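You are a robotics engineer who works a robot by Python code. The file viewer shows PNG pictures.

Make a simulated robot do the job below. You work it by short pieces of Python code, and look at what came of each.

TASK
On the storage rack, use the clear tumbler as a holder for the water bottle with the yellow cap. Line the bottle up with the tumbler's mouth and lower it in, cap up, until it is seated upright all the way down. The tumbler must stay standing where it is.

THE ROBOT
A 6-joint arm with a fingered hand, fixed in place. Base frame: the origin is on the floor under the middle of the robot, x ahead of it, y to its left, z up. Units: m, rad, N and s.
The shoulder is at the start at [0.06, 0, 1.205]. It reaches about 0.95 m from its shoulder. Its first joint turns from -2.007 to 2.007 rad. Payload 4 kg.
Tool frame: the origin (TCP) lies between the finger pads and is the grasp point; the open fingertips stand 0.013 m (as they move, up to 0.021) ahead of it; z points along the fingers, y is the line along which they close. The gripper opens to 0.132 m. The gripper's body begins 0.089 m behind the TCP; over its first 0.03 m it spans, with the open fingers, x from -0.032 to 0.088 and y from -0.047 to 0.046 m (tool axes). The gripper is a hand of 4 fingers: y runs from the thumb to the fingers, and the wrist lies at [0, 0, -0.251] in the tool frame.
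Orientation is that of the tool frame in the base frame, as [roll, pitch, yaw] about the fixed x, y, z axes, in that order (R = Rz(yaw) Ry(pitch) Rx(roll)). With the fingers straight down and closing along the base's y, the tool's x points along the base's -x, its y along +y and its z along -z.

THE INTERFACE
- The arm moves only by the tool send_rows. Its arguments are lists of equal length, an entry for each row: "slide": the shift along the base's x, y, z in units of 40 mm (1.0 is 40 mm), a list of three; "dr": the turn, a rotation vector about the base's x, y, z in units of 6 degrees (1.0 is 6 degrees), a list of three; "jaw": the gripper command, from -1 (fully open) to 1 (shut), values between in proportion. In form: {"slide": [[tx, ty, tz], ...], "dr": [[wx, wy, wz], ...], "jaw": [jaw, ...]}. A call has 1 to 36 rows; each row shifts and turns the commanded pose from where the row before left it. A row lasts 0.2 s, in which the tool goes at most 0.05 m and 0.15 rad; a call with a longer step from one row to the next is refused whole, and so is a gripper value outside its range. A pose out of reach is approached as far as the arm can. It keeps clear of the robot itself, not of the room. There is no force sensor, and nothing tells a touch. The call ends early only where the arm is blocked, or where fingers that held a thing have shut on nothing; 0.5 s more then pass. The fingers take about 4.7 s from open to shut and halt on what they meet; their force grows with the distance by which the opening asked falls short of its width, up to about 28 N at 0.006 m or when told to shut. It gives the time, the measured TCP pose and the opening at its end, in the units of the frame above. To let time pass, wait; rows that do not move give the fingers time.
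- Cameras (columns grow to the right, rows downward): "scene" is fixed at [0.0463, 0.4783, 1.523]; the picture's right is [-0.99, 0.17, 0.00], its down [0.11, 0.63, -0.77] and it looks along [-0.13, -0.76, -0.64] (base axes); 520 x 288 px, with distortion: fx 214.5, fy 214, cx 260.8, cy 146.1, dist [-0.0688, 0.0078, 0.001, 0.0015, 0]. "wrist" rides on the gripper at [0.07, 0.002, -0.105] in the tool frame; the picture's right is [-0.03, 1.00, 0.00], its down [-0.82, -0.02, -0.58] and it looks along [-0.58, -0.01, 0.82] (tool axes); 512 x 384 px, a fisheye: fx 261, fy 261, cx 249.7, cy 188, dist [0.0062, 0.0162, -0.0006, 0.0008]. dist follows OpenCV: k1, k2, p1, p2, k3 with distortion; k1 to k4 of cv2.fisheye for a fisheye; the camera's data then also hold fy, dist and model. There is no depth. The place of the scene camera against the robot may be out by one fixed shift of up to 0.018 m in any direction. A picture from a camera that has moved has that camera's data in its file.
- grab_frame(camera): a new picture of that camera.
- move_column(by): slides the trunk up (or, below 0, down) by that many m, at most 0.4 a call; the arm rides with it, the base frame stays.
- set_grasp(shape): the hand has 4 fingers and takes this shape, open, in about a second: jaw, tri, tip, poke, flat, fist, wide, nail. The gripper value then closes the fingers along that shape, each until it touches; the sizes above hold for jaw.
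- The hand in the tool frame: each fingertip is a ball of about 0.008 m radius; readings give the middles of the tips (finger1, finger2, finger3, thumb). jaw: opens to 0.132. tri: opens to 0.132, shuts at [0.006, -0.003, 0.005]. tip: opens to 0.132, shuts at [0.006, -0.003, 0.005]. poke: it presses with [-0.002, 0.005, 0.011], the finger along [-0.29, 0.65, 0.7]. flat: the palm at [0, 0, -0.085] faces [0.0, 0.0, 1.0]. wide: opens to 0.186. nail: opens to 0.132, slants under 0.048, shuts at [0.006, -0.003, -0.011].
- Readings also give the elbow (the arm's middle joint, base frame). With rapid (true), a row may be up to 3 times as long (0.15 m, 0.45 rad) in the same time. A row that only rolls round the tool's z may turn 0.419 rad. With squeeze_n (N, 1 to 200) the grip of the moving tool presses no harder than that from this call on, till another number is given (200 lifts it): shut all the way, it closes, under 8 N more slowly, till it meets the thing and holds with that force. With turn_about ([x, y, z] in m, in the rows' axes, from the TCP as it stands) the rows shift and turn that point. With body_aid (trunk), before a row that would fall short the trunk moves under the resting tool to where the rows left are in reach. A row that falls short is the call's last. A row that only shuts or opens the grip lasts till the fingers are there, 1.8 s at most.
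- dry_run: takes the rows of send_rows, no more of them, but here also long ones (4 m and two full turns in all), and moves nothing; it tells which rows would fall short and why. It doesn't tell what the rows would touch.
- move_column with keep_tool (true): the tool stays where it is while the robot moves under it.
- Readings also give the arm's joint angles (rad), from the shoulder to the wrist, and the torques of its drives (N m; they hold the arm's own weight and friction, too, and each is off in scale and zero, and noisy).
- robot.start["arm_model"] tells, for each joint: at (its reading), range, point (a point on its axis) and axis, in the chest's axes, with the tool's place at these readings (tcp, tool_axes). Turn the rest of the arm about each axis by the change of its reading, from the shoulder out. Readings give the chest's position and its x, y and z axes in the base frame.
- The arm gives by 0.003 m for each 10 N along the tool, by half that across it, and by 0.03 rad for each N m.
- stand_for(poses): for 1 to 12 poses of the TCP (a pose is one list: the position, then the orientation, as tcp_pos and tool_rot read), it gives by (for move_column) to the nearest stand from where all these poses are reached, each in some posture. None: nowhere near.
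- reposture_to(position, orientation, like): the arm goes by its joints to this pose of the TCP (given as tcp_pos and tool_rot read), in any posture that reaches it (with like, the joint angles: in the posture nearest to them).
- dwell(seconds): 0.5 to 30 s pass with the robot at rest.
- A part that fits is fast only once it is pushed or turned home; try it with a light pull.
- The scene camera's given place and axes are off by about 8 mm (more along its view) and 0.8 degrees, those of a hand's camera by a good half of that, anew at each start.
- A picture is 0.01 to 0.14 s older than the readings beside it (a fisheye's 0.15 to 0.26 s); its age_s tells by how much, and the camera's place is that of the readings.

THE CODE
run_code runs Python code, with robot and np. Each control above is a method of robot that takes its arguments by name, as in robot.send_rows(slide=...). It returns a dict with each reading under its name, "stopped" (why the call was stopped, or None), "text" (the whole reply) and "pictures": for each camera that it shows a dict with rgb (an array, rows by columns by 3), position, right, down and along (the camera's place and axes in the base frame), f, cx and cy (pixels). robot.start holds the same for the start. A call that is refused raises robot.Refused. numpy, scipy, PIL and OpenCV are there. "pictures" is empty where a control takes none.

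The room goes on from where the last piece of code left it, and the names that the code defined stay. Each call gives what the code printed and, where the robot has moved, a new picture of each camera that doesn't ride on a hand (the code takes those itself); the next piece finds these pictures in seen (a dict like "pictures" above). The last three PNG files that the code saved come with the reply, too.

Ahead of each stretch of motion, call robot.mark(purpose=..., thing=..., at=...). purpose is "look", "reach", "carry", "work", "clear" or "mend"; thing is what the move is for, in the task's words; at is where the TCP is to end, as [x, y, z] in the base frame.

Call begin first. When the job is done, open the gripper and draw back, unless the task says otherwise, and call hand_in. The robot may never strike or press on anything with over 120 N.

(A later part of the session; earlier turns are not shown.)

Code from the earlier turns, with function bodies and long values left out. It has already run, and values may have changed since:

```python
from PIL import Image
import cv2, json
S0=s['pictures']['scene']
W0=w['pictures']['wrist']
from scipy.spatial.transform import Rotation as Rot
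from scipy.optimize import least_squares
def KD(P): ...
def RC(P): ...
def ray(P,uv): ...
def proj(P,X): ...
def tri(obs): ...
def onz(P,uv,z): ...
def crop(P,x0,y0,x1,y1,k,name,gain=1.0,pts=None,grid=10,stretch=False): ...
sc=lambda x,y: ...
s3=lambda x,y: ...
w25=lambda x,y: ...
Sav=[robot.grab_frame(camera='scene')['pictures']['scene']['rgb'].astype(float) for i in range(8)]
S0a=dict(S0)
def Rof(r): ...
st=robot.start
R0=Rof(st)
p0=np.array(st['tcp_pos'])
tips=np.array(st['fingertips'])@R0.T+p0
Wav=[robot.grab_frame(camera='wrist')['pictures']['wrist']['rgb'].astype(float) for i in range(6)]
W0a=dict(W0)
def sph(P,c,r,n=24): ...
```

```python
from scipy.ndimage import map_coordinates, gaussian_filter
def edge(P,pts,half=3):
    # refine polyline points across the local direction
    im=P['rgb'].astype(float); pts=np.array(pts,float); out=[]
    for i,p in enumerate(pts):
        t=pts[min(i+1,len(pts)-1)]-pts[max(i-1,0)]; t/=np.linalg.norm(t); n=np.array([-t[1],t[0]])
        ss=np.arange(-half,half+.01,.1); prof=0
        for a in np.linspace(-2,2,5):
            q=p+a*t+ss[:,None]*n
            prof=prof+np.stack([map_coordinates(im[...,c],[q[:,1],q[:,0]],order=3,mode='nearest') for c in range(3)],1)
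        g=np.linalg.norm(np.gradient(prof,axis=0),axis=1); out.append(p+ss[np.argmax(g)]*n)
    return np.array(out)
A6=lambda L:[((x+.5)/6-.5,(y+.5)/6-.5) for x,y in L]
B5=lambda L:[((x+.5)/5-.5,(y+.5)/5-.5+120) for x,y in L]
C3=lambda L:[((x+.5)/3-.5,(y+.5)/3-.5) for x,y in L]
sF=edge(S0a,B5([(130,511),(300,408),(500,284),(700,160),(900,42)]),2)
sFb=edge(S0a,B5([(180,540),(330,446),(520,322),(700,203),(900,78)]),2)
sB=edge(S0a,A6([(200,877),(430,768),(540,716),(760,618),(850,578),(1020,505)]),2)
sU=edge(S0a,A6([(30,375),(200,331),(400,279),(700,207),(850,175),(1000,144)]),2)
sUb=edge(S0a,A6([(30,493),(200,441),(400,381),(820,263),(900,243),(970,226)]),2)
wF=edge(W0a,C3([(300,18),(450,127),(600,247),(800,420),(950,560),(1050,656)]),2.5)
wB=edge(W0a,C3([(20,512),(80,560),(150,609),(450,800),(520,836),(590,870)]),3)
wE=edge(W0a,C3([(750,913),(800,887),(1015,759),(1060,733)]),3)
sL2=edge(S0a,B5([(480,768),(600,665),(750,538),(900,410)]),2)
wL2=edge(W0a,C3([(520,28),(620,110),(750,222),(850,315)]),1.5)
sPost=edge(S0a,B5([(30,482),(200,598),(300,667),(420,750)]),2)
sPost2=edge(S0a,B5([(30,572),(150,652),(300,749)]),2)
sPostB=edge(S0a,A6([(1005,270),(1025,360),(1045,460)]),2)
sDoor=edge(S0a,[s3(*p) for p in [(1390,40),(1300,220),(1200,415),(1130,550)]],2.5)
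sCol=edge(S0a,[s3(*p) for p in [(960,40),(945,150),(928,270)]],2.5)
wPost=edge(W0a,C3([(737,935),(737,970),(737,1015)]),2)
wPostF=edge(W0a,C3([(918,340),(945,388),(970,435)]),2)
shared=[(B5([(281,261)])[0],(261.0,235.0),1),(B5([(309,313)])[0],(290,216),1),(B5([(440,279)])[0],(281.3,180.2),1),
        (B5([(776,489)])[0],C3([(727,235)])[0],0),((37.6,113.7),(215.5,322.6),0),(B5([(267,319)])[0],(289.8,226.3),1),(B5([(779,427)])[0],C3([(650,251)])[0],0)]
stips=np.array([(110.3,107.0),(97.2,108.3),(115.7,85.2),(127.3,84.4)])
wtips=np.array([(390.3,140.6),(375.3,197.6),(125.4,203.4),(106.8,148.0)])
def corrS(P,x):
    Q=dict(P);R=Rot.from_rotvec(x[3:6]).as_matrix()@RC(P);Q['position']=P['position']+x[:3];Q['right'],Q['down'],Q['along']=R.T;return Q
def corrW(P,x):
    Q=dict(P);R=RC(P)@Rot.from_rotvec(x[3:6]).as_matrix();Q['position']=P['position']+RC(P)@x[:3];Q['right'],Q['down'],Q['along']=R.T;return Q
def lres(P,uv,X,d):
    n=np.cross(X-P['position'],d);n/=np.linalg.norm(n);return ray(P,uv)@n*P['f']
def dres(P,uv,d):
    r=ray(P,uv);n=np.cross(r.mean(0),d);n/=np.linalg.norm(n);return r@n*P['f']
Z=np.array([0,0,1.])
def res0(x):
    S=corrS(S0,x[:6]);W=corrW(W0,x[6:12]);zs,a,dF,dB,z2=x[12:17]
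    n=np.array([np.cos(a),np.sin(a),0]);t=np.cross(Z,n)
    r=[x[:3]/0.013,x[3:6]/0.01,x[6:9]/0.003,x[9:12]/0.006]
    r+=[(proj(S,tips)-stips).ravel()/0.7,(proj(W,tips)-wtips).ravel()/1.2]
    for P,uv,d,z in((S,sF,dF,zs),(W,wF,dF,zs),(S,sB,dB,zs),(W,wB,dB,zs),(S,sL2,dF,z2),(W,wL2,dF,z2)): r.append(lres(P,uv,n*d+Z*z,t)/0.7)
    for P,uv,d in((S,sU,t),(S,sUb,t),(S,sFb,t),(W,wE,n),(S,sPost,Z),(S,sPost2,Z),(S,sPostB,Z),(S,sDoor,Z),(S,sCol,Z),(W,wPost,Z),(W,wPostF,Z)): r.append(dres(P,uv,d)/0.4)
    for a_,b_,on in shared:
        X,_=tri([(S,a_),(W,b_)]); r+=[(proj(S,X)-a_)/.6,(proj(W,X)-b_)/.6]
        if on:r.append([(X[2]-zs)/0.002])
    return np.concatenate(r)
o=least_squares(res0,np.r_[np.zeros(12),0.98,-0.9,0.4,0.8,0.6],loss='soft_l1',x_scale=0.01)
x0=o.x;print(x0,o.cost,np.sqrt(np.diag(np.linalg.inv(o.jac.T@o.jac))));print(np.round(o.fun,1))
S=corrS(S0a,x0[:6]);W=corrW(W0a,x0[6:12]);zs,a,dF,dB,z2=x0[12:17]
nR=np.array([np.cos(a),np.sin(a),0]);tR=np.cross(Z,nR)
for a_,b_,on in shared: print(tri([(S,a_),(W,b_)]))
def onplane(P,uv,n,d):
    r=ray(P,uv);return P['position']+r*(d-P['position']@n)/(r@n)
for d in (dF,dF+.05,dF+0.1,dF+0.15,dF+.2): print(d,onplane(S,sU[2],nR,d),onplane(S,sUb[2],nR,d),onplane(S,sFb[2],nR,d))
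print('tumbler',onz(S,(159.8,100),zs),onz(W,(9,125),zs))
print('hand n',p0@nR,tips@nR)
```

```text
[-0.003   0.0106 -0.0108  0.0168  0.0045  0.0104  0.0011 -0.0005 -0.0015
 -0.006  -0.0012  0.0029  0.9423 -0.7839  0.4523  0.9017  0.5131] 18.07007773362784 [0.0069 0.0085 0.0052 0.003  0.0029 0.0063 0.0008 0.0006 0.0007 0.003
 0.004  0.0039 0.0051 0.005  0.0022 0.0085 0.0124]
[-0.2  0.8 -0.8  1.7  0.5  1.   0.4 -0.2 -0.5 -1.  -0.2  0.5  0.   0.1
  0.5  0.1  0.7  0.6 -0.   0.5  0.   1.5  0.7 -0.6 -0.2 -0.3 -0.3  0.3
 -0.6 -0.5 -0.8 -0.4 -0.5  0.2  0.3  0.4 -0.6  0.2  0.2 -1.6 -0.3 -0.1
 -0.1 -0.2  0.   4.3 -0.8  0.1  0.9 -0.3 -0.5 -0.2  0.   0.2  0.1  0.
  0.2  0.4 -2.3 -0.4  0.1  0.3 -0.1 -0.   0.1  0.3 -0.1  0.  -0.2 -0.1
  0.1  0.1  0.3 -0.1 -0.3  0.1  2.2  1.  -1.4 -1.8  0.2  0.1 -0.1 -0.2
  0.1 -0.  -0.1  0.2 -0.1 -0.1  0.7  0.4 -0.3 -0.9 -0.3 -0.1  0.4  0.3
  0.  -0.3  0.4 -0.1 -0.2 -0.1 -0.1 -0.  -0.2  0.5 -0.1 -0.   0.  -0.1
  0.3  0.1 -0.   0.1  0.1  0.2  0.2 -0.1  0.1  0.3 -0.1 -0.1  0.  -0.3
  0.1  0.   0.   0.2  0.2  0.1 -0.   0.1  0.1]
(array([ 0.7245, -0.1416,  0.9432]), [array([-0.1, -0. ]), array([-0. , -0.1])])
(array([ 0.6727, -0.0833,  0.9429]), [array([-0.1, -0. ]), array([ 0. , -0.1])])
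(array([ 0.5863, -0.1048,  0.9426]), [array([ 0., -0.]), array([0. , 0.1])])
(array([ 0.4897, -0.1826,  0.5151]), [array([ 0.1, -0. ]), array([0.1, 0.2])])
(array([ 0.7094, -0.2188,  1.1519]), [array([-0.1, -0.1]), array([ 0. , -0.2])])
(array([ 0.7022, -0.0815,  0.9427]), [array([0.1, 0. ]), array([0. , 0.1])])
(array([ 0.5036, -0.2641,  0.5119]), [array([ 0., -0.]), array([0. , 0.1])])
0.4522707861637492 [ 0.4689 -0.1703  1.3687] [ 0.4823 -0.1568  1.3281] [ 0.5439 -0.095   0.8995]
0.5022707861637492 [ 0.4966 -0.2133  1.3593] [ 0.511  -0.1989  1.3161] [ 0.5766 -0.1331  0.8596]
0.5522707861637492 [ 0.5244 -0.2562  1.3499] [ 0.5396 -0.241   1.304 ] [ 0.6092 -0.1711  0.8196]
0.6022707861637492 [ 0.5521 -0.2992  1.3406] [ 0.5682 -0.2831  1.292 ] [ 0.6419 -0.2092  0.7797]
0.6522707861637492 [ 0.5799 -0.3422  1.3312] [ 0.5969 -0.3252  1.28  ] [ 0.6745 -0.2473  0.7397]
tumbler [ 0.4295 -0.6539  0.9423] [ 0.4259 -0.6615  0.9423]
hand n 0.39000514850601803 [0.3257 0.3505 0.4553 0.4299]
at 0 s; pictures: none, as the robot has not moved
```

```python
nt=lambda X:np.array([X@nR,X@tR,X[2]])
NT=lambda n,t,z:n*nR+t*tR+z*Z
print('upper back edge',nt(onplane(S,A6([(340,154)])[0],nR,dB)))
print('back right corner',nt(onz(S,(179,81),zs)),'left front',nt(onz(W,(363,236),zs)),'left back',nt(onz(W,(238,309.5),zs)))
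print('box bottom',[nt(onz(S,p,1.369)) for p in A6([(337,242),(652,166)])])
def circ(c,r,n=60):
    t=np.linspace(0,2*np.pi,n,endpoint=False);return np.array(c)+r*np.c_[np.cos(t),np.sin(t),0*t]
B=np.array([0.7094,-0.2188])
def rz(P,uv,c):
    d=ray(P,uv);o=P['position'];s=((c-o[:2])@d[:2])/(d[:2]@d[:2]);X=o+s*d
    return np.cross(np.r_[d[:2]/np.linalg.norm(d[:2]),0],np.r_[X[:2]-c,0])[2],X[2]-zs
for uv in [(208,232),(238.5,234),(205,252),(238.5,252),(201.5,277),(236.5,279),(201,285),(235.8,287),(205,300),(230,300),(209,312),(223,312),(205.5,322),(226,322)]: print(uv,np.round(rz(W,uv,B),4))
for uv in [(40,131),(58,125),(45,142),(65,134),(60,159),(77,152),(31,113),(42,109)]: print('S',uv,np.round(rz(S,uv,B),4))
T=np.array([0.427,-0.658])
for uv in [(147,86),(162.5,83),(153,101),(166.5,99)]: print('T',uv,np.round(rz(S,uv,T),4))
print(nt(np.r_[B,0]),nt(np.r_[T,0]),nt(p0))
tr=nt(onz(S,(179,81),zs))[1]; tl=nt(onz(W,(363,236),zs))[1]
L=lambda a,b:np.linspace(a,b,60)
pts=np.vstack([L(NT(dF,tr,0.9),NT(dF,tr,1.6)),L(NT(dF,tr,1.369),NT(dF,tl,1.369)),L(NT(dF,tr,1.328),NT(dF,tl,1.328)),L(NT(dB,tr,1.369),NT(dB,tl,1.369)),L(NT(dF,tr,1.369),NT(dB,tr,1.369))])
crop(S,0,0,260,150,6,'a.png',stretch=True,pts=proj(S,pts))
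crop(W,185,210,260,340,8,'b.png',stretch=True,pts=proj(W,np.vstack([circ(np.r_[B,zs+h],r) for h,r in((0,.031),(0.14,.032),(0.2,.016),(0.218,.016))])))
```

```text
upper back edge [0.9017 0.1126 1.3682]
back right corner [ 0.8906 -0.3883  0.9423] left front [0.4607 0.5933 0.9423] left back [0.9004 0.6    0.9423]
box bottom [array([0.5767, 0.2023, 1.369 ]), array([0.5957, 0.0312, 1.369 ])]
(208, 232) [-0.0328  0.0132]
(238.5, 234) [0.0305 0.0092]
(205, 252) [-0.0323  0.0672]
(238.5, 252) [0.032  0.0583]
(201.5, 277) [-0.0317  0.1256]
(236.5, 279) [0.0303 0.122 ]
(201, 285) [-0.0306  0.1424]
(235.8, 287) [0.0296 0.1392]
(205, 300) [-0.0205  0.1706]
(230, 300) [0.0208 0.1658]
(209, 312) [-0.0118  0.192 ]
(223, 312) [0.0106 0.1895]
(205.5, 322) [-0.0157  0.2109]
(226, 322) [0.0164 0.2074]
S (40, 131) [0.0248 0.1496]
S (58, 125) [-0.0318  0.144 ]
S (45, 142) [0.0332 0.1045]
S (65, 134) [-0.0341  0.1006]
S (60, 159) [0.0288 0.0148]
S (77, 152) [-0.0327  0.0086]
S (31, 113) [0.0144 0.2196]
S (42, 109) [-0.0188  0.219 ]
T (147, 86) [0.0444 0.0933]
T (162.5, 83) [-0.0358  0.0922]
T (153, 101) [0.0397 0.0023]
T (166.5, 99) [-0.0326 -0.004 ]
[0.6568 0.3459 0.    ] [ 0.767  -0.1645  0.    ] [0.39   0.1676 1.2239]
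at 0 s; pictures: a.png, b.png
```

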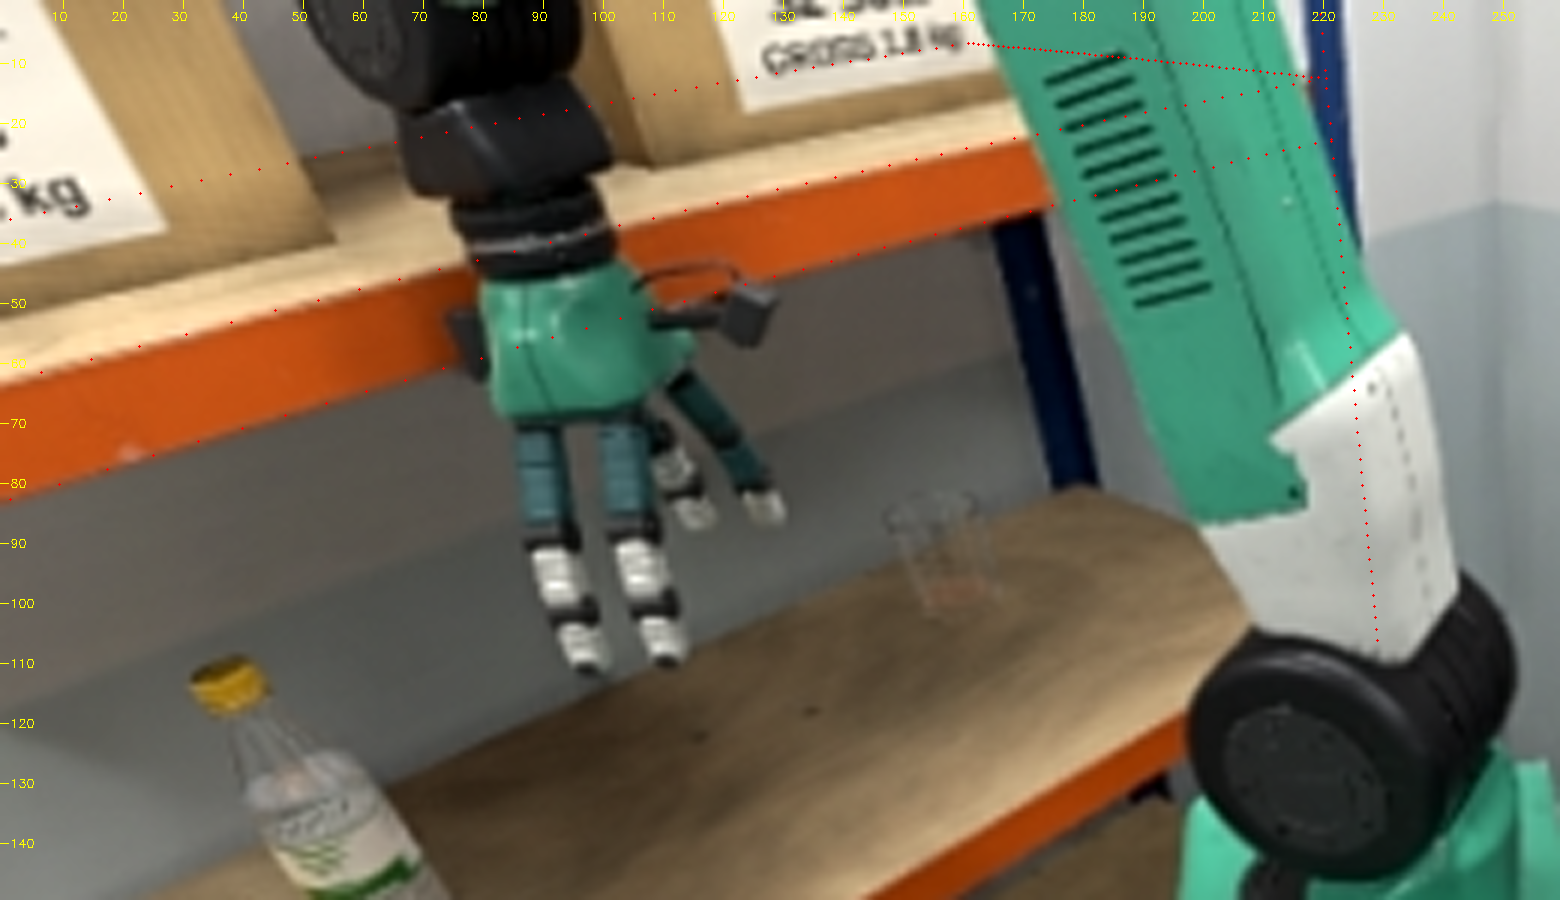

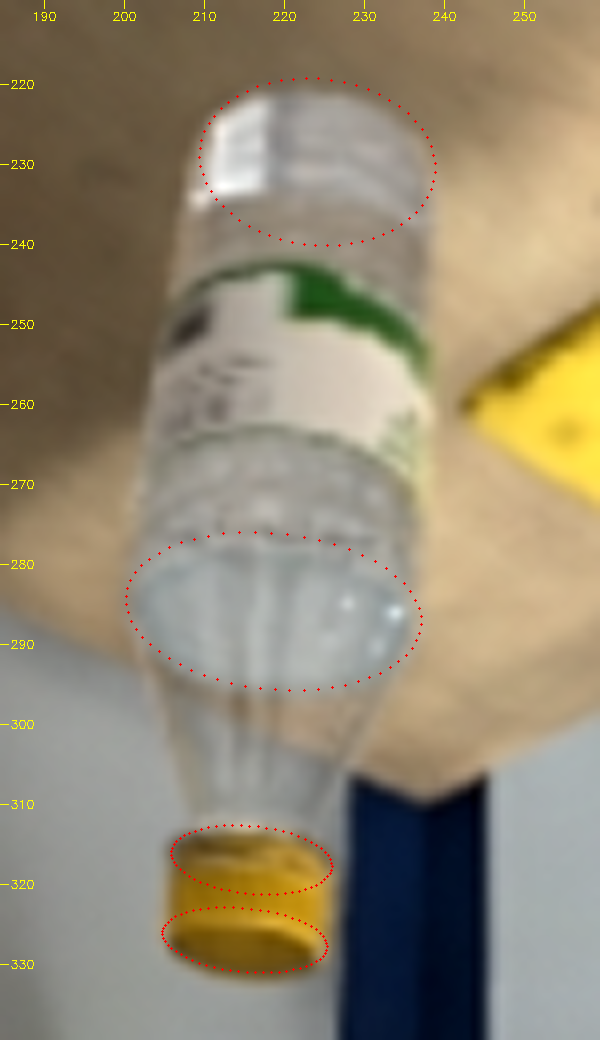

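```python
AM=robot.start['arm_model']
def fk(q,chest):
    Ts=[];M=np.eye(4);M[:3,3]=chest
    for i in range(7):
        ax=np.array(AM['axis'][i],float);pt=np.array(AM['point'][i]);G=np.eye(4)
        if np.linalg.norm(ax)>0:
            R=Rot.from_rotvec(ax/np.linalg.norm(ax)*(q[i]-AM['at'][i])).as_matrix();G[:3,:3]=R;G[:3,3]=pt-R@pt
        M=M@G;Ts.append(M.copy())
    P=[(Ts[i]@np.r_[AM['point'][i],1])[:3] for i in range(7)]
    return (M@np.r_[AM['tcp'],1])[:3],M[:3,:3]@np.array(AM['tool_axes']).T,P
def ik(p,R,q0,chest):
    def f(q):
        a,b,_=fk(q,chest);return np.r_[a-p,0.3*Rot.from_matrix(b@R.T).as_rotvec(),1e-3*(q-q0)]
    return least_squares(f,q0).x
def Rtool(az,pitch,roll=0):
    # pitch below horizontal; roll 0 = camera up
    z=np.array([np.cos(az)*np.cos(pitch),np.sin(az)*np.cos(pitch),-np.sin(pitch)]);x=np.array([np.cos(az)*np.sin(pitch),np.sin(az)*np.sin(pitch),np.cos(pitch)])
    return np.stack([x,np.cross(z,x),z],1)@Rot.from_rotvec([0,0,roll]).as_matrix()
import itertools
def boxpts(a,b,k=4): return np.array(list(itertools.product(*[np.linspace(a[i],b[i],k) for i in range(3)])))
HP=np.vstack([boxpts([-.035,-.082,-.07],[.035,.082,.013]),boxpts([-.036,-.047,-.14],[.036,.047,-.07]),boxpts([.03,-.018,-.14],[.092,.02,-.088]),boxpts([-.048,-.02,-.14],[-.03,.02,-.1])])
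def dbox(X):
    n=X@nR;z=X[:,2];o=[]
    for z0,z1 in((1.328,1.37),(0.9,0.943)):
        o.append(np.hypot(np.maximum(dF-n,0),np.maximum(np.maximum(z0-z,z-z1),0)).min())
    return np.array(o)
def clear(p,R,q,chest):
    _,_,P=fk(q,chest)
    h=dbox(HP@R.T+p); w=dbox(np.linspace(P[5],p-0.15*R[:,2],5))-0.045
    f=dbox(np.vstack([np.linspace(P[3],P[4],4),np.linspace(P[4],P[5],10)]))-0.055
    return np.r_[h,w,f]
SH=np.array([0.06,0,0]);d2r=np.pi/180
def pose_w(az,rw,zw,pitch,roll):
    R=Rtool(az,pitch,roll);return SH+np.array([rw*np.cos(az),rw*np.sin(az),zw])+0.251*R[:,2],R
def rows(poses,p,R):
    sl=[];dr=[]
    for p1,R1 in poses:
        sl.append(((p1-p)/0.04).tolist());dr.append((Rot.from_matrix(R1@R.T).as_rotvec()/(6*d2r)).tolist());p,R=p1,R1
    return sl,dr
def trap(N,a=3,b=3):
    v=np.minimum(1,np.minimum((np.arange(N)+1)/(a+1),(N-np.arange(N))/(b+1)));return np.cumsum(v)/v.sum()
az0=np.arctan2(p0[1],p0[0]-.06);r0=np.hypot(p0[1],p0[0]-.06);azB=np.arctan2(B[1],B[0]-.06);azT=np.arctan2(T[1],T[0]-.06)
roll0=-2.009-np.pi/2
print(az0,azB,azT,pose_w(az0,r0,p0[2]+.251,np.pi/2,roll0))
PA=[]
for s in trap(29,3,2):
    e=1-(1-s)**2
    PA.append(pose_w(az0+(azB-az0)*s*0.5,r0+(0.215-r0)*e,1.475+0.02*s,np.pi/2-32*d2r*s,roll0*(1-s)))
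q=np.array(st['joint angles']);ch=np.array(st['chest position'])
for i,(p,R) in enumerate([(p0,R0)]+PA):
    q=ik(p,R,q,ch)
    if i%2==0 or i==len(PA):print(i,p,np.round(q,2),np.round(clear(p,R,q,ch),3))
slA,drA=rows(PA,p0,R0);print(np.linalg.norm(drA,axis=1).max()*6*d2r)
DZ=-0.27
for dz in np.linspace(0,DZ,7): print(np.round(clear(p+Z*dz,R,q,ch+Z*dz),3))
ch2=ch+Z*DZ;pB=p+Z*DZ;RB=R
hG=0.122
uB=np.array([np.cos(azB),np.sin(azB),0]);pG=np.r_[B,zs+hG];pPre=pG-0.10*uB
azA=az0+(azB-az0)*0.5
for s in trap(12,2,2):
    p=pB+(pPre-pB)*s;R=Rtool(azA+(azB-azA)*s,58*d2r*(1-s));q=ik(p,R,q,ch2);print(p,np.round(q,2),np.round(clear(p,R,q,ch2),3))
for p,R in [(pG,Rtool(azB,0)),(pG+Z*.11,Rtool(azB,0)),(np.r_[T,zs+hG+.115],Rtool(azT,0)),(np.r_[T,zs+hG],Rtool(azT,0))]:
    q=ik(p,R,q,ch2);print(p,np.round(q,2),np.round(clear(p,R,q,ch2),3))
print(robot.dry_run(slide=slA,dr=drA,jaw=[-1]*len(slA))['text'])
```

```text
-0.4380990938545314 -0.32498081542692137 -1.062021918337952 (array([ 0.3945, -0.1567,  1.2239]), array([[-1.    , -0.0001,  0.    ],
       [-0.0001,  1.    , -0.    ],
       [-0.    , -0.    , -1.    ]]))
0 [ 0.3945 -0.1567  1.2239] [ 0.44  0.13  0.    1.94  0.    1.07 -2.01] [0.004 0.268 0.017 0.39  0.067 0.481]
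2 [ 0.3905 -0.1542  1.2246] [ 0.44  0.11  0.    1.96  0.    1.05 -1.91] [0.011 0.269 0.024 0.392 0.072 0.483]
4 [ 0.3821 -0.1488  1.2262] [ 0.43  0.06  0.    2.02  0.    1.01 -1.67] [0.029 0.273 0.039 0.396 0.084 0.487]
6 [ 0.374  -0.1434  1.2285] [ 0.43  0.01  0.    2.07  0.    0.96 -1.4 ] [0.044 0.277 0.055 0.401 0.099 0.492]
8 [ 0.3673 -0.1388  1.2313] [ 0.42 -0.04  0.    2.12  0.    0.92 -1.13] [0.058 0.282 0.069 0.406 0.113 0.497]
10 [ 0.3622 -0.1349  1.2344] [ 0.42 -0.08  0.    2.16  0.    0.88 -0.86] [0.054 0.289 0.081 0.412 0.126 0.502]
12 [ 0.3586 -0.1318  1.238 ] [ 0.42 -0.12  0.    2.19  0.    0.85 -0.59] [0.046 0.296 0.092 0.417 0.138 0.507]
14 [ 0.3565 -0.1294  1.2421] [ 0.41 -0.16  0.    2.22  0.    0.81 -0.32] [0.042 0.301 0.101 0.422 0.15  0.513]
16 [ 0.3558 -0.1276  1.2466] [ 0.41 -0.19  0.    2.25  0.    0.78 -0.05] [0.04  0.306 0.108 0.427 0.16  0.517]
18 [ 0.3567 -0.1265  1.2515] [ 0.4  -0.22  0.    2.26  0.    0.75  0.22] [0.043 0.311 0.114 0.431 0.168 0.522]
20 [ 0.359  -0.1259  1.2568] [ 0.4  -0.24  0.    2.28  0.    0.71  0.49] [0.043 0.315 0.119 0.436 0.176 0.526]
22 [ 0.3628 -0.126   1.2625] [ 0.4  -0.26  0.    2.29  0.    0.68  0.76] [0.035 0.318 0.122 0.44  0.182 0.529]
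24 [ 0.3681 -0.1267  1.2687] [ 0.39 -0.27  0.    2.29  0.    0.65  1.03] [0.032 0.321 0.123 0.443 0.186 0.532]
26 [ 0.3748 -0.1279  1.2752] [ 0.39 -0.28  0.    2.29  0.    0.61  1.3 ] [0.034 0.322 0.124 0.446 0.19  0.535]
28 [ 0.3815 -0.1293  1.281 ] [ 0.38 -0.28  0.    2.29  0.    0.58  1.52] [0.039 0.32  0.123 0.448 0.191 0.536]
29 [ 0.383  -0.1296  1.2821] [ 0.38 -0.28  0.    2.29  0.    0.58  1.57] [0.04  0.319 0.122 0.449 0.191 0.537]
0.13490007418282995
[0.04  0.319 0.122 0.449 0.191 0.537]
[0.053 0.276 0.118 0.407 0.172 0.495]
[0.054 0.233 0.118 0.365 0.16  0.454]
[0.075 0.191 0.126 0.324 0.157 0.413]
[0.098 0.151 0.145 0.284 0.157 0.373]
[0.13  0.114 0.168 0.246 0.165 0.335]
[0.168 0.077 0.19  0.21  0.181 0.298]
[ 0.3907 -0.1315  1.0139] [ 0.38 -0.28  0.    2.3  -0.    0.53  1.57] [0.165 0.075 0.191 0.207 0.182 0.296]
[ 0.4062 -0.1353  1.0174] [ 0.37 -0.27  0.    2.31 -0.01  0.44  1.58] [0.161 0.068 0.192 0.202 0.183 0.29 ]
[ 0.4293 -0.141   1.0226] [ 0.36 -0.24  0.    2.33 -0.02  0.29  1.6 ] [0.156 0.055 0.192 0.192 0.186 0.279]
[ 0.4525 -0.1468  1.0278] [ 0.35 -0.21 -0.    2.35 -0.06  0.14  1.64] [0.153 0.05  0.193 0.18  0.189 0.265]
[ 0.4756 -0.1525  1.033 ] [ 0.35 -0.17 -0.    2.37  0.32 -0.03  1.26] [0.151 0.054 0.194 0.168 0.193 0.25 ]
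[ 0.4988 -0.1582  1.0382] [ 0.34 -0.11 -0.    2.39  0.06 -0.2   1.52] [0.15  0.058 0.196 0.154 0.196 0.232]
[ 0.522  -0.164   1.0434] [ 0.34 -0.05 -0.    2.39  0.03 -0.37  1.55] [0.151 0.063 0.198 0.139 0.2   0.211]
[ 0.5451 -0.1697  1.0487] [ 0.33  0.02 -0.    2.39  0.02 -0.54  1.56] [0.153 0.068 0.201 0.124 0.2   0.189]
[ 0.5683 -0.1754  1.0539] [ 0.33  0.1  -0.    2.38  0.01 -0.7   1.56] [0.158 0.074 0.206 0.108 0.195 0.164]
[ 0.5915 -0.1811  1.0591] [ 0.33  0.19 -0.    2.35  0.   -0.86  1.57] [0.164 0.078 0.212 0.092 0.184 0.137]
[ 0.6069 -0.185   1.0626] [ 0.33  0.25 -0.    2.32  0.   -0.96  1.57] [0.169 0.075 0.217 0.082 0.176 0.119]
[ 0.6146 -0.1869  1.0643] [ 0.33  0.28 -0.    2.3  -0.   -1.01  1.57] [0.172 0.073 0.219 0.078 0.171 0.109]
[ 0.7094 -0.2188  1.0643] [ 0.33  0.46 -0.    1.96 -0.   -0.85  1.57] [0.172 0.073 0.219 0.076 0.124 0.068]
[ 0.7094 -0.2188  1.1743] [ 0.33  0.31 -0.    1.79 -0.   -0.53  1.57] [0.062 0.183 0.109 0.186 0.085 0.177]
[ 0.427  -0.658   1.1793] [ 1.06  0.48 -0.    1.5  -0.   -0.41  1.57] [0.057 0.188 0.104 0.191 0.051 0.181]
[ 0.427  -0.658   1.0643] [ 1.06  0.6  -0.    1.69 -0.   -0.72  1.57] [0.172 0.073 0.219 0.076 0.094 0.066]
every row is in reach
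fingertips at the last pose, as now bent (base frame): [[0.373, -0.206, 1.287], [0.345, -0.194, 1.268], [0.4, -0.057, 1.268], [0.428, -0.068, 1.287]]
at 0 s; pictures: scene
```

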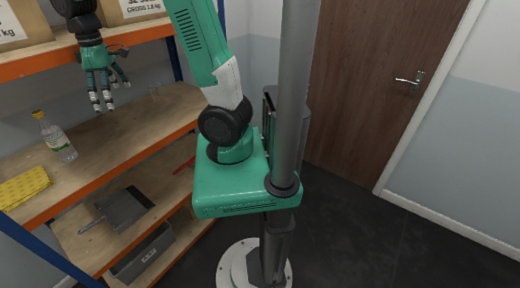

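```python
PA=[]
for s in trap(27,3,2):
    e=1-(1-s)**2.3
    PA.append(pose_w(az0+(azB-az0)*s*0.5,r0+(0.225-r0)*e,1.475+0.025*s,np.pi/2-30*d2r*s,roll0*(1-s)))
q=np.array(st['joint angles']);cl=[]
for p,R in PA:
    q=ik(p,R,q,ch);cl.append(clear(p,R,q,ch)[0])
print(np.round(cl,3),q)
slA,drA=rows(PA,p0,R0);mx=np.linalg.norm(drA,axis=1).max()*6*d2r;print(mx)
assert mx<0.149 and min(cl[5:])>0.025
LOG=[]
def snap(r,n=4):
    o={'r':r,'p':np.array(r['tcp_pos']),'R':Rof(r)}
    for c in('scene','wrist'):
        L=[robot.grab_frame(camera=c)['pictures'][c] for i in range(n)]
        P=dict(L[-1]);P['rgb']=np.mean([l['rgb'] for l in L],0);o[c]=P
    LOG.append(o);return o
robot.mark(purpose='reach',thing='water bottle with the yellow cap',at=pG.tolist())
r=robot.send_rows(slide=slA,dr=drA,jaw=[-1]*len(slA));print(r['text'])
if r['stopped'] is None and np.linalg.norm(np.array(r['tcp_pos'])-PA[-1][0])<0.01:
    oA=snap(r,2)
    r=robot.move_column(by=DZ);print(r['text'])
    oB=snap(r)
    crop(oA['wrist'],0,0,512,384,2,'a.png',gain=1.3,grid=20)
    crop(oB['wrist'],0,0,512,384,2,'b.png',gain=1.3,grid=20)
    crop(oB['scene'],0,0,520,288,3,'c.png',gain=1.3,grid=20)
    print(oB['scene']['position'],oB['scene']['along'])
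```

```text
[0.006 0.012 0.021 0.033 0.042 0.05  0.059 0.063 0.059 0.054 0.05  0.047
 0.045 0.042 0.041 0.042 0.044 0.047 0.04  0.035 0.032 0.03  0.03  0.031
 0.033 0.036 0.037] [ 0.3825 -0.2599 -0.      2.2562  0.0008  0.6218  1.5694]
0.14565654986029852
clock: 5.8
tcp_pos: [0.3851, -0.1306, 1.2824]
tool_rot: [-3.14, -0.527, -0.379]
gripper_width: 0.1321
shape: jaw
fingertips: [[0.0176, 0.0734, 0.0053], [-0.0179, 0.074, 0.0054], [-0.018, -0.0745, 0.0045], [0.0183, -0.0749, 0.005]]
joint angles: [0.389, -0.257, 0.0, 2.26, 0.012, 0.613, 1.553]
joint torques: [-0.69, -3.51, -0.07, -7.63, -0.05, -0.53, 0.03]
elbow: [0.0005, 0.0231, 1.593]
joints allow a turn about the tool's z of: [1.396, -4.538]
trunk travel left (down, up): [-0.912, 0.078]
chest position: [0.0002, 0.0001, 1.2039]
chest axes: [[1.0, 0.0, 0.0001], [0.0, 1.0, 0.0], [-0.0001, 0.0, 1.0]]
clock: 9.5
tcp_pos: [0.3869, -0.131, 1.0126]
tool_rot: [-3.14, -0.527, -0.379]
gripper_width: 0.1321
shape: jaw
fingertips: [[0.0176, 0.0734, 0.0053], [-0.0179, 0.074, 0.0054], [-0.018, -0.0745, 0.0045], [0.0183, -0.0749, 0.005]]
joint angles: [0.387, -0.257, 0.0, 2.257, 0.01, 0.616, 1.553]
joint torques: [-0.19, -3.03, 0.04, -8.22, 0.05, -0.49, 0.01]
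elbow: [0.0021, 0.0222, 1.3222]
trunk travel left (down, up): [-0.642, 0.348]
chest position: [0.0006, -0.0004, 0.9345]
chest axes: [[1.0, 0.0, -0.0001], [0.0, 1.0, 0.0], [0.0001, 0.0, 1.0]]
[0.0463 0.4783 1.523 ] [-0.131  -0.7609 -0.6355]
at 10 s; pictures: scene, a.png, b.png, c.png
```

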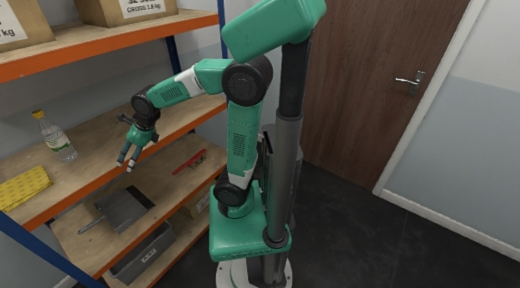

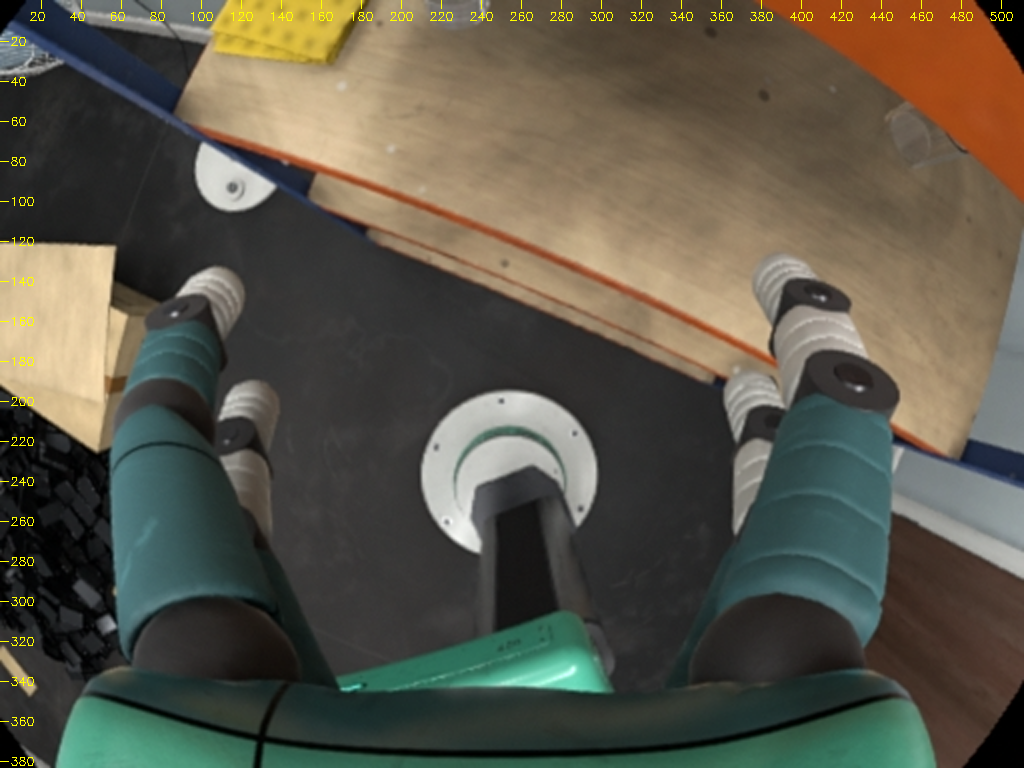

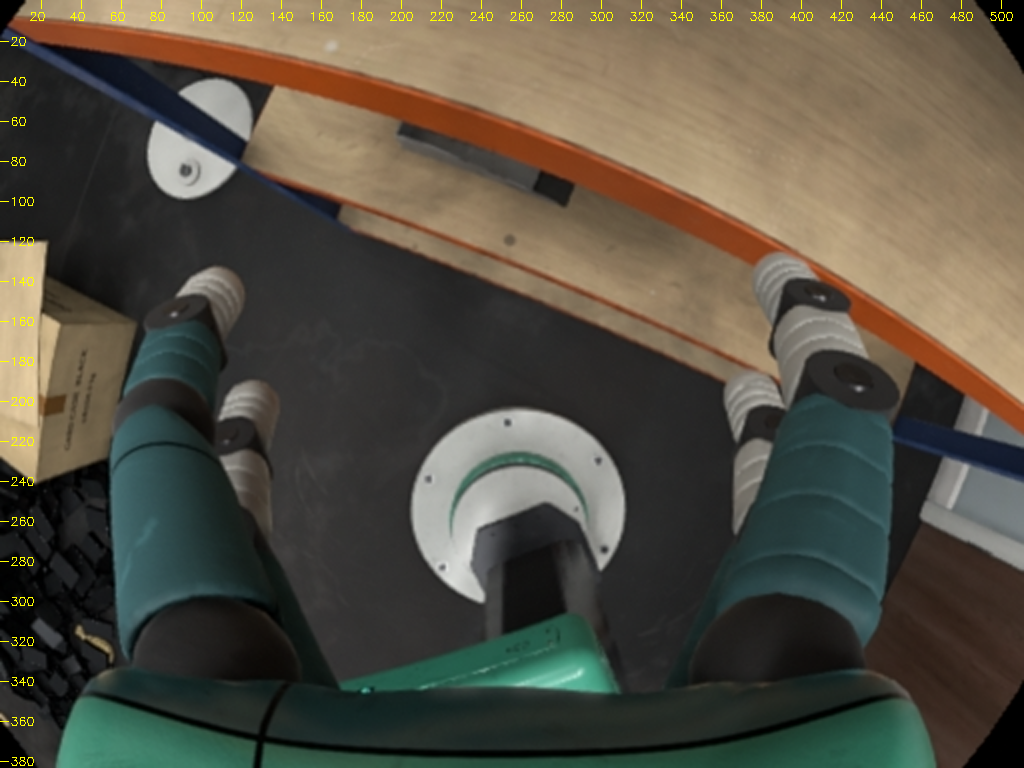

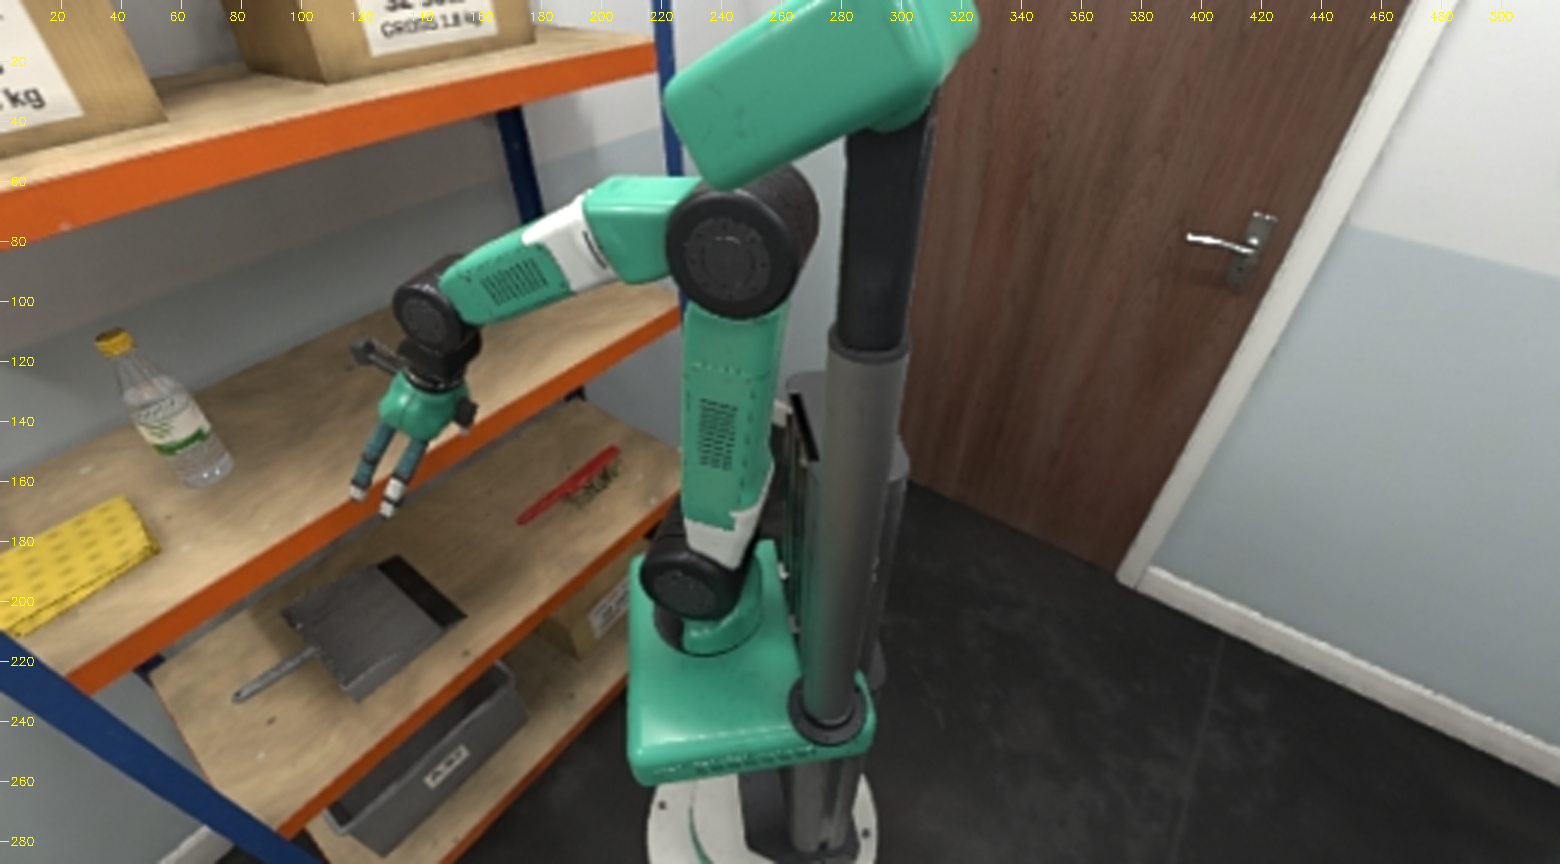

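```python
WA=corrW(oA['wrist'],x0[6:12]);WB=corrW(oB['wrist'],x0[6:12])
marks=np.array([[0.7245,-0.1416,0.9432],[0.6727,-0.0833,0.9429],[0.5863,-0.1048,0.9426],[0.4897,-0.1826,0.5151]])
def model():
    return np.vstack([marks,L(NT(dF,tr,zs),NT(dF,tl,zs)),L(NT(dF,tr,1.328),NT(dF,tl,1.328)),circ(np.r_[T,zs],.036),circ(np.r_[T,zs+.093],.04),circ(np.r_[B,zs],.031)])
crop(WA,80,0,512,200,3,'a.png',gain=1.3,grid=20,pts=proj(WA,model()))
crop(WB,0,0,512,240,3,'b.png',gain=1.3,grid=20,pts=proj(WB,model()))
crop(WA,430,35,505,100,14,'c.png',stretch=True,pts=proj(WA,model()))
pB=oB['p'];RB=oB['R'];ch2=np.array(oB['r']['chest position'])
def cyl(p): return np.array([np.arctan2(p[1],p[0]-.06),np.hypot(p[1],p[0]-.06),p[2]])
def uncyl(c): return np.array([.06+c[1]*np.cos(c[0]),c[1]*np.sin(c[0]),c[2]])
pPre=pG-0.085*uB
c0=cyl(pB);c1=cyl(pPre);PC=[];q=np.array(oB['r']['joint angles'])
for s in trap(13,2,3):
    c=c0+(c1-c0)*s;c[2]=c0[2]+(c1[2]-c0[2])*(1-(1-s)**2);PC.append((uncyl(c),Rtool(c[0],60*d2r*(1-s))))
    q=ik(*PC[-1],q,ch2);print(np.round(q,2),np.round(clear(*PC[-1],q,ch2),3))
slC,drC=rows(PC,pB,RB);print(robot.dry_run(slide=slC,dr=drC,jaw=[-1]*len(slC))['text'])
```

```text
[ 0.38 -0.25 -0.    2.26 -0.    0.58  1.57] [0.16  0.074 0.179 0.206 0.169 0.295]
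[ 0.38 -0.25 -0.    2.26 -0.    0.5   1.57] [0.152 0.07  0.178 0.203 0.169 0.291]
[ 0.37 -0.23 -0.    2.27 -0.    0.37  1.57] [0.144 0.061 0.177 0.196 0.17  0.284]
[ 0.36 -0.2  -0.    2.29 -0.    0.23  1.57] [0.138 0.06  0.175 0.188 0.171 0.273]
[ 0.36 -0.17  0.    2.3  -0.01  0.08  1.58] [0.134 0.066 0.175 0.177 0.172 0.259]
[ 0.35 -0.12  0.    2.32  0.01 -0.07  1.56] [0.132 0.07  0.176 0.165 0.175 0.242]
[ 0.35 -0.07 -0.    2.33  0.   -0.24  1.57] [0.133 0.075 0.178 0.151 0.179 0.222]
[ 0.34  0.   -0.    2.33  0.   -0.41  1.57] [0.137 0.078 0.183 0.136 0.184 0.199]
[ 0.34  0.08 -0.    2.33  0.   -0.58  1.57] [0.144 0.081 0.191 0.119 0.184 0.174]
[ 0.33  0.16 -0.    2.31  0.   -0.75  1.57] [0.153 0.084 0.2   0.102 0.179 0.146]
[ 0.33  0.23 -0.    2.29  0.   -0.87  1.57] [0.162 0.081 0.209 0.089 0.172 0.124]
[ 0.33  0.28 -0.    2.27  0.   -0.95  1.57] [0.168 0.076 0.215 0.081 0.166 0.108]
[ 0.32  0.31 -0.    2.26  0.   -0.99  1.57] [0.172 0.073 0.219 0.076 0.162 0.1  ]
every row is in reach
fingertips at the last pose, as now bent (base frame): [[0.609, -0.264, 1.082], [0.609, -0.264, 1.046], [0.656, -0.124, 1.046], [0.656, -0.124, 1.082]]
at 10 s; pictures: scene, a.png, b.png, c.png
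```

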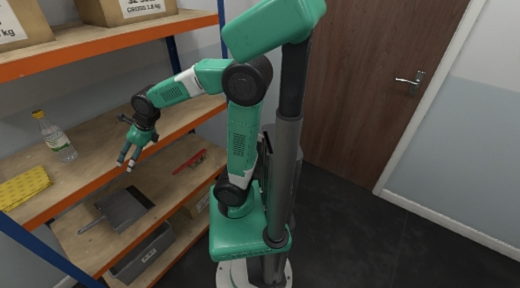

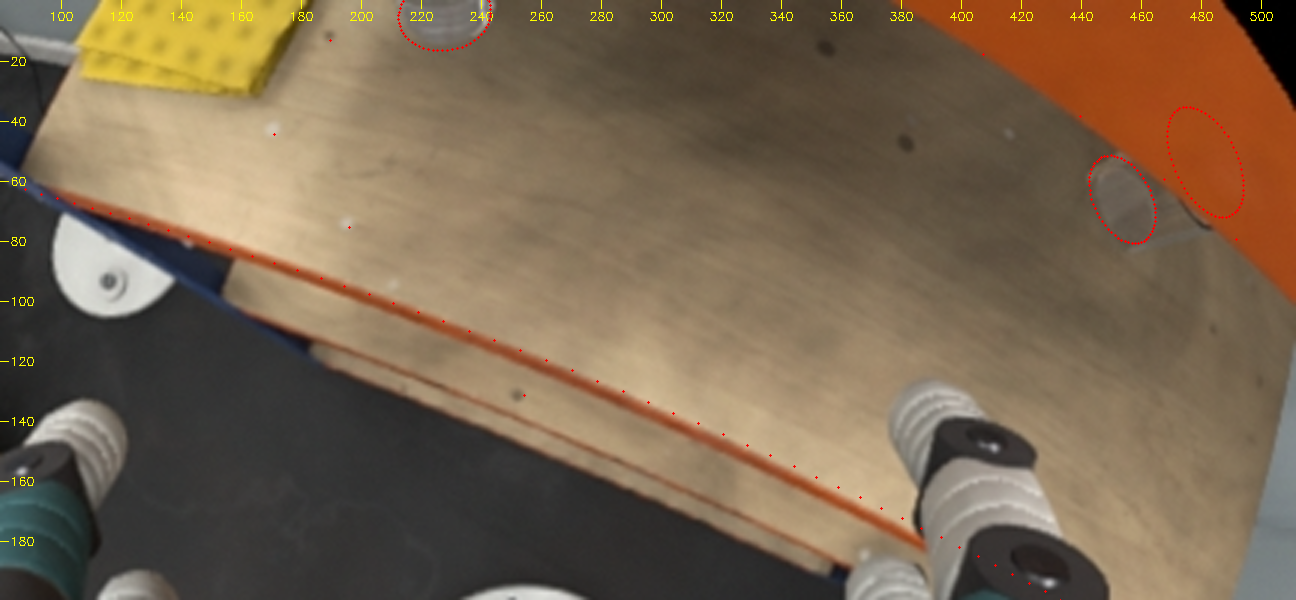

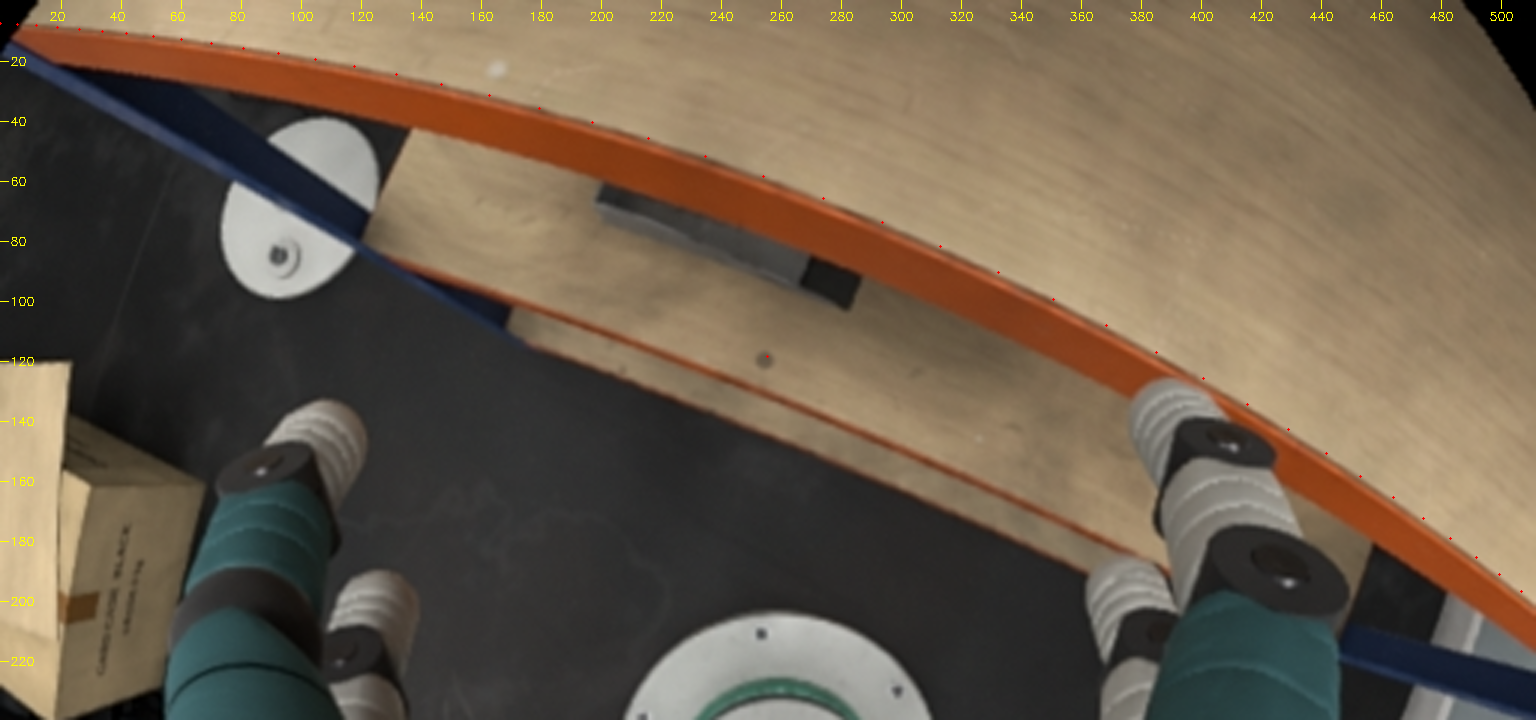

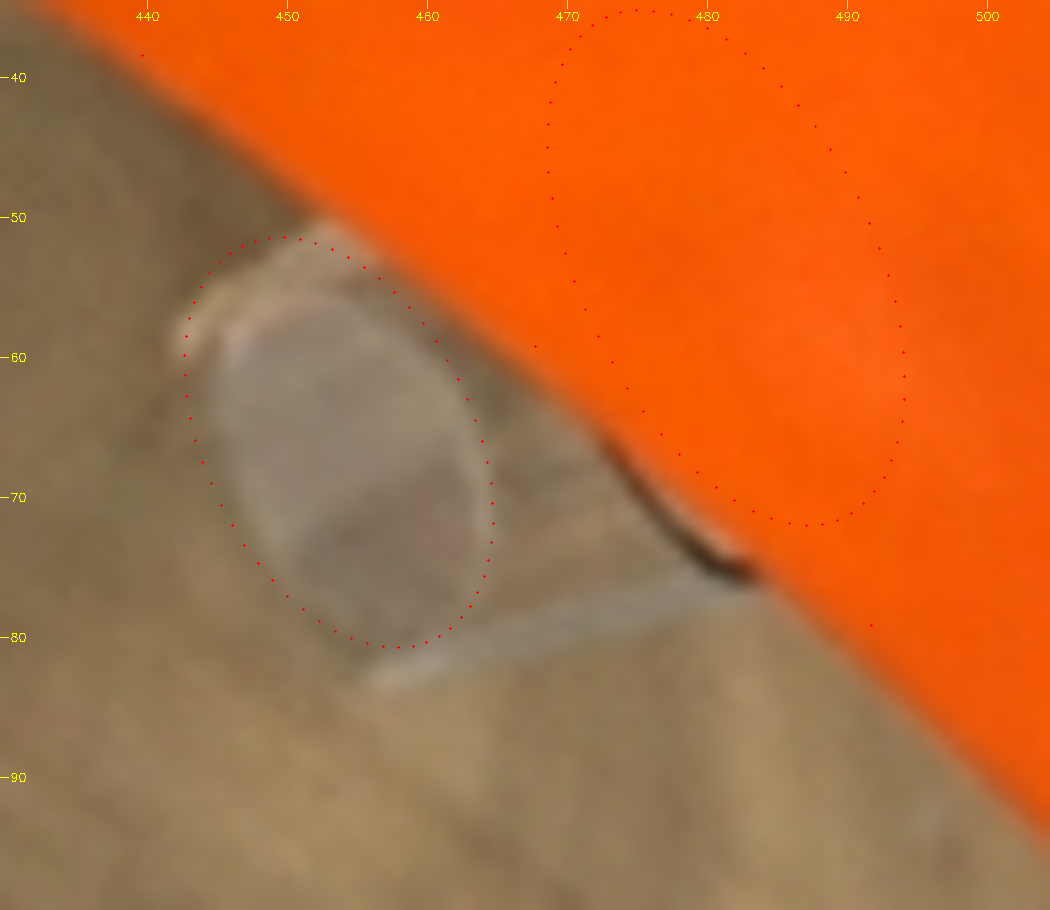

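```python
robot.mark(purpose='reach',thing='water bottle with the yellow cap',at=pG.tolist())
r=robot.send_rows(slide=slC,dr=drC,jaw=[-1]*len(slC));print(r['text']);print(PC[-1][0])
oC=snap(r);WC=corrW(oC['wrist'],x0[6:12]);SC=corrS(oC['scene'],x0[:6])
bm=np.vstack([circ(np.r_[B,zs+h],r_) for h,r_ in((0,.031),(0.14,.032),(0.2,.016),(0.218,.016))])
crop(WC,0,0,512,384,3,'a.png',gain=1.2,grid=20,pts=proj(WC,np.vstack([bm,marks])))
tp=np.array(r['fingertips'])@oC['R'].T+oC['p']
crop(SC,0,60,200,200,7,'b.png',gain=1.5,pts=proj(SC,tp))
```

```text
clock: 12.6
tcp_pos: [0.6273, -0.1925, 1.064]
tool_rot: [-2.778, -1.567, -0.691]
gripper_width: 0.1321
shape: jaw
fingertips: [[0.0176, 0.0734, 0.0053], [-0.0179, 0.074, 0.0054], [-0.018, -0.0745, 0.0045], [0.0183, -0.0749, 0.005]]
joint angles: [0.325, 0.309, 0.0, 2.258, 0.002, -0.995, 1.571]
joint torques: [0.51, -14.33, -0.07, -6.73, -0.07, -0.97, 0.05]
elbow: [0.2049, -0.0463, 1.2964]
joints allow a turn about the tool's z of: [1.396, -4.538]
trunk travel left (down, up): [-0.642, 0.348]
chest position: [0.0005, -0.0003, 0.935]
chest axes: [[1.0, 0.0, 0.0002], [0.0, 1.0, -0.0001], [-0.0002, 0.0001, 1.0]]
[ 0.6288 -0.1917  1.0643]
at 13 s; pictures: scene, a.png, b.png
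```

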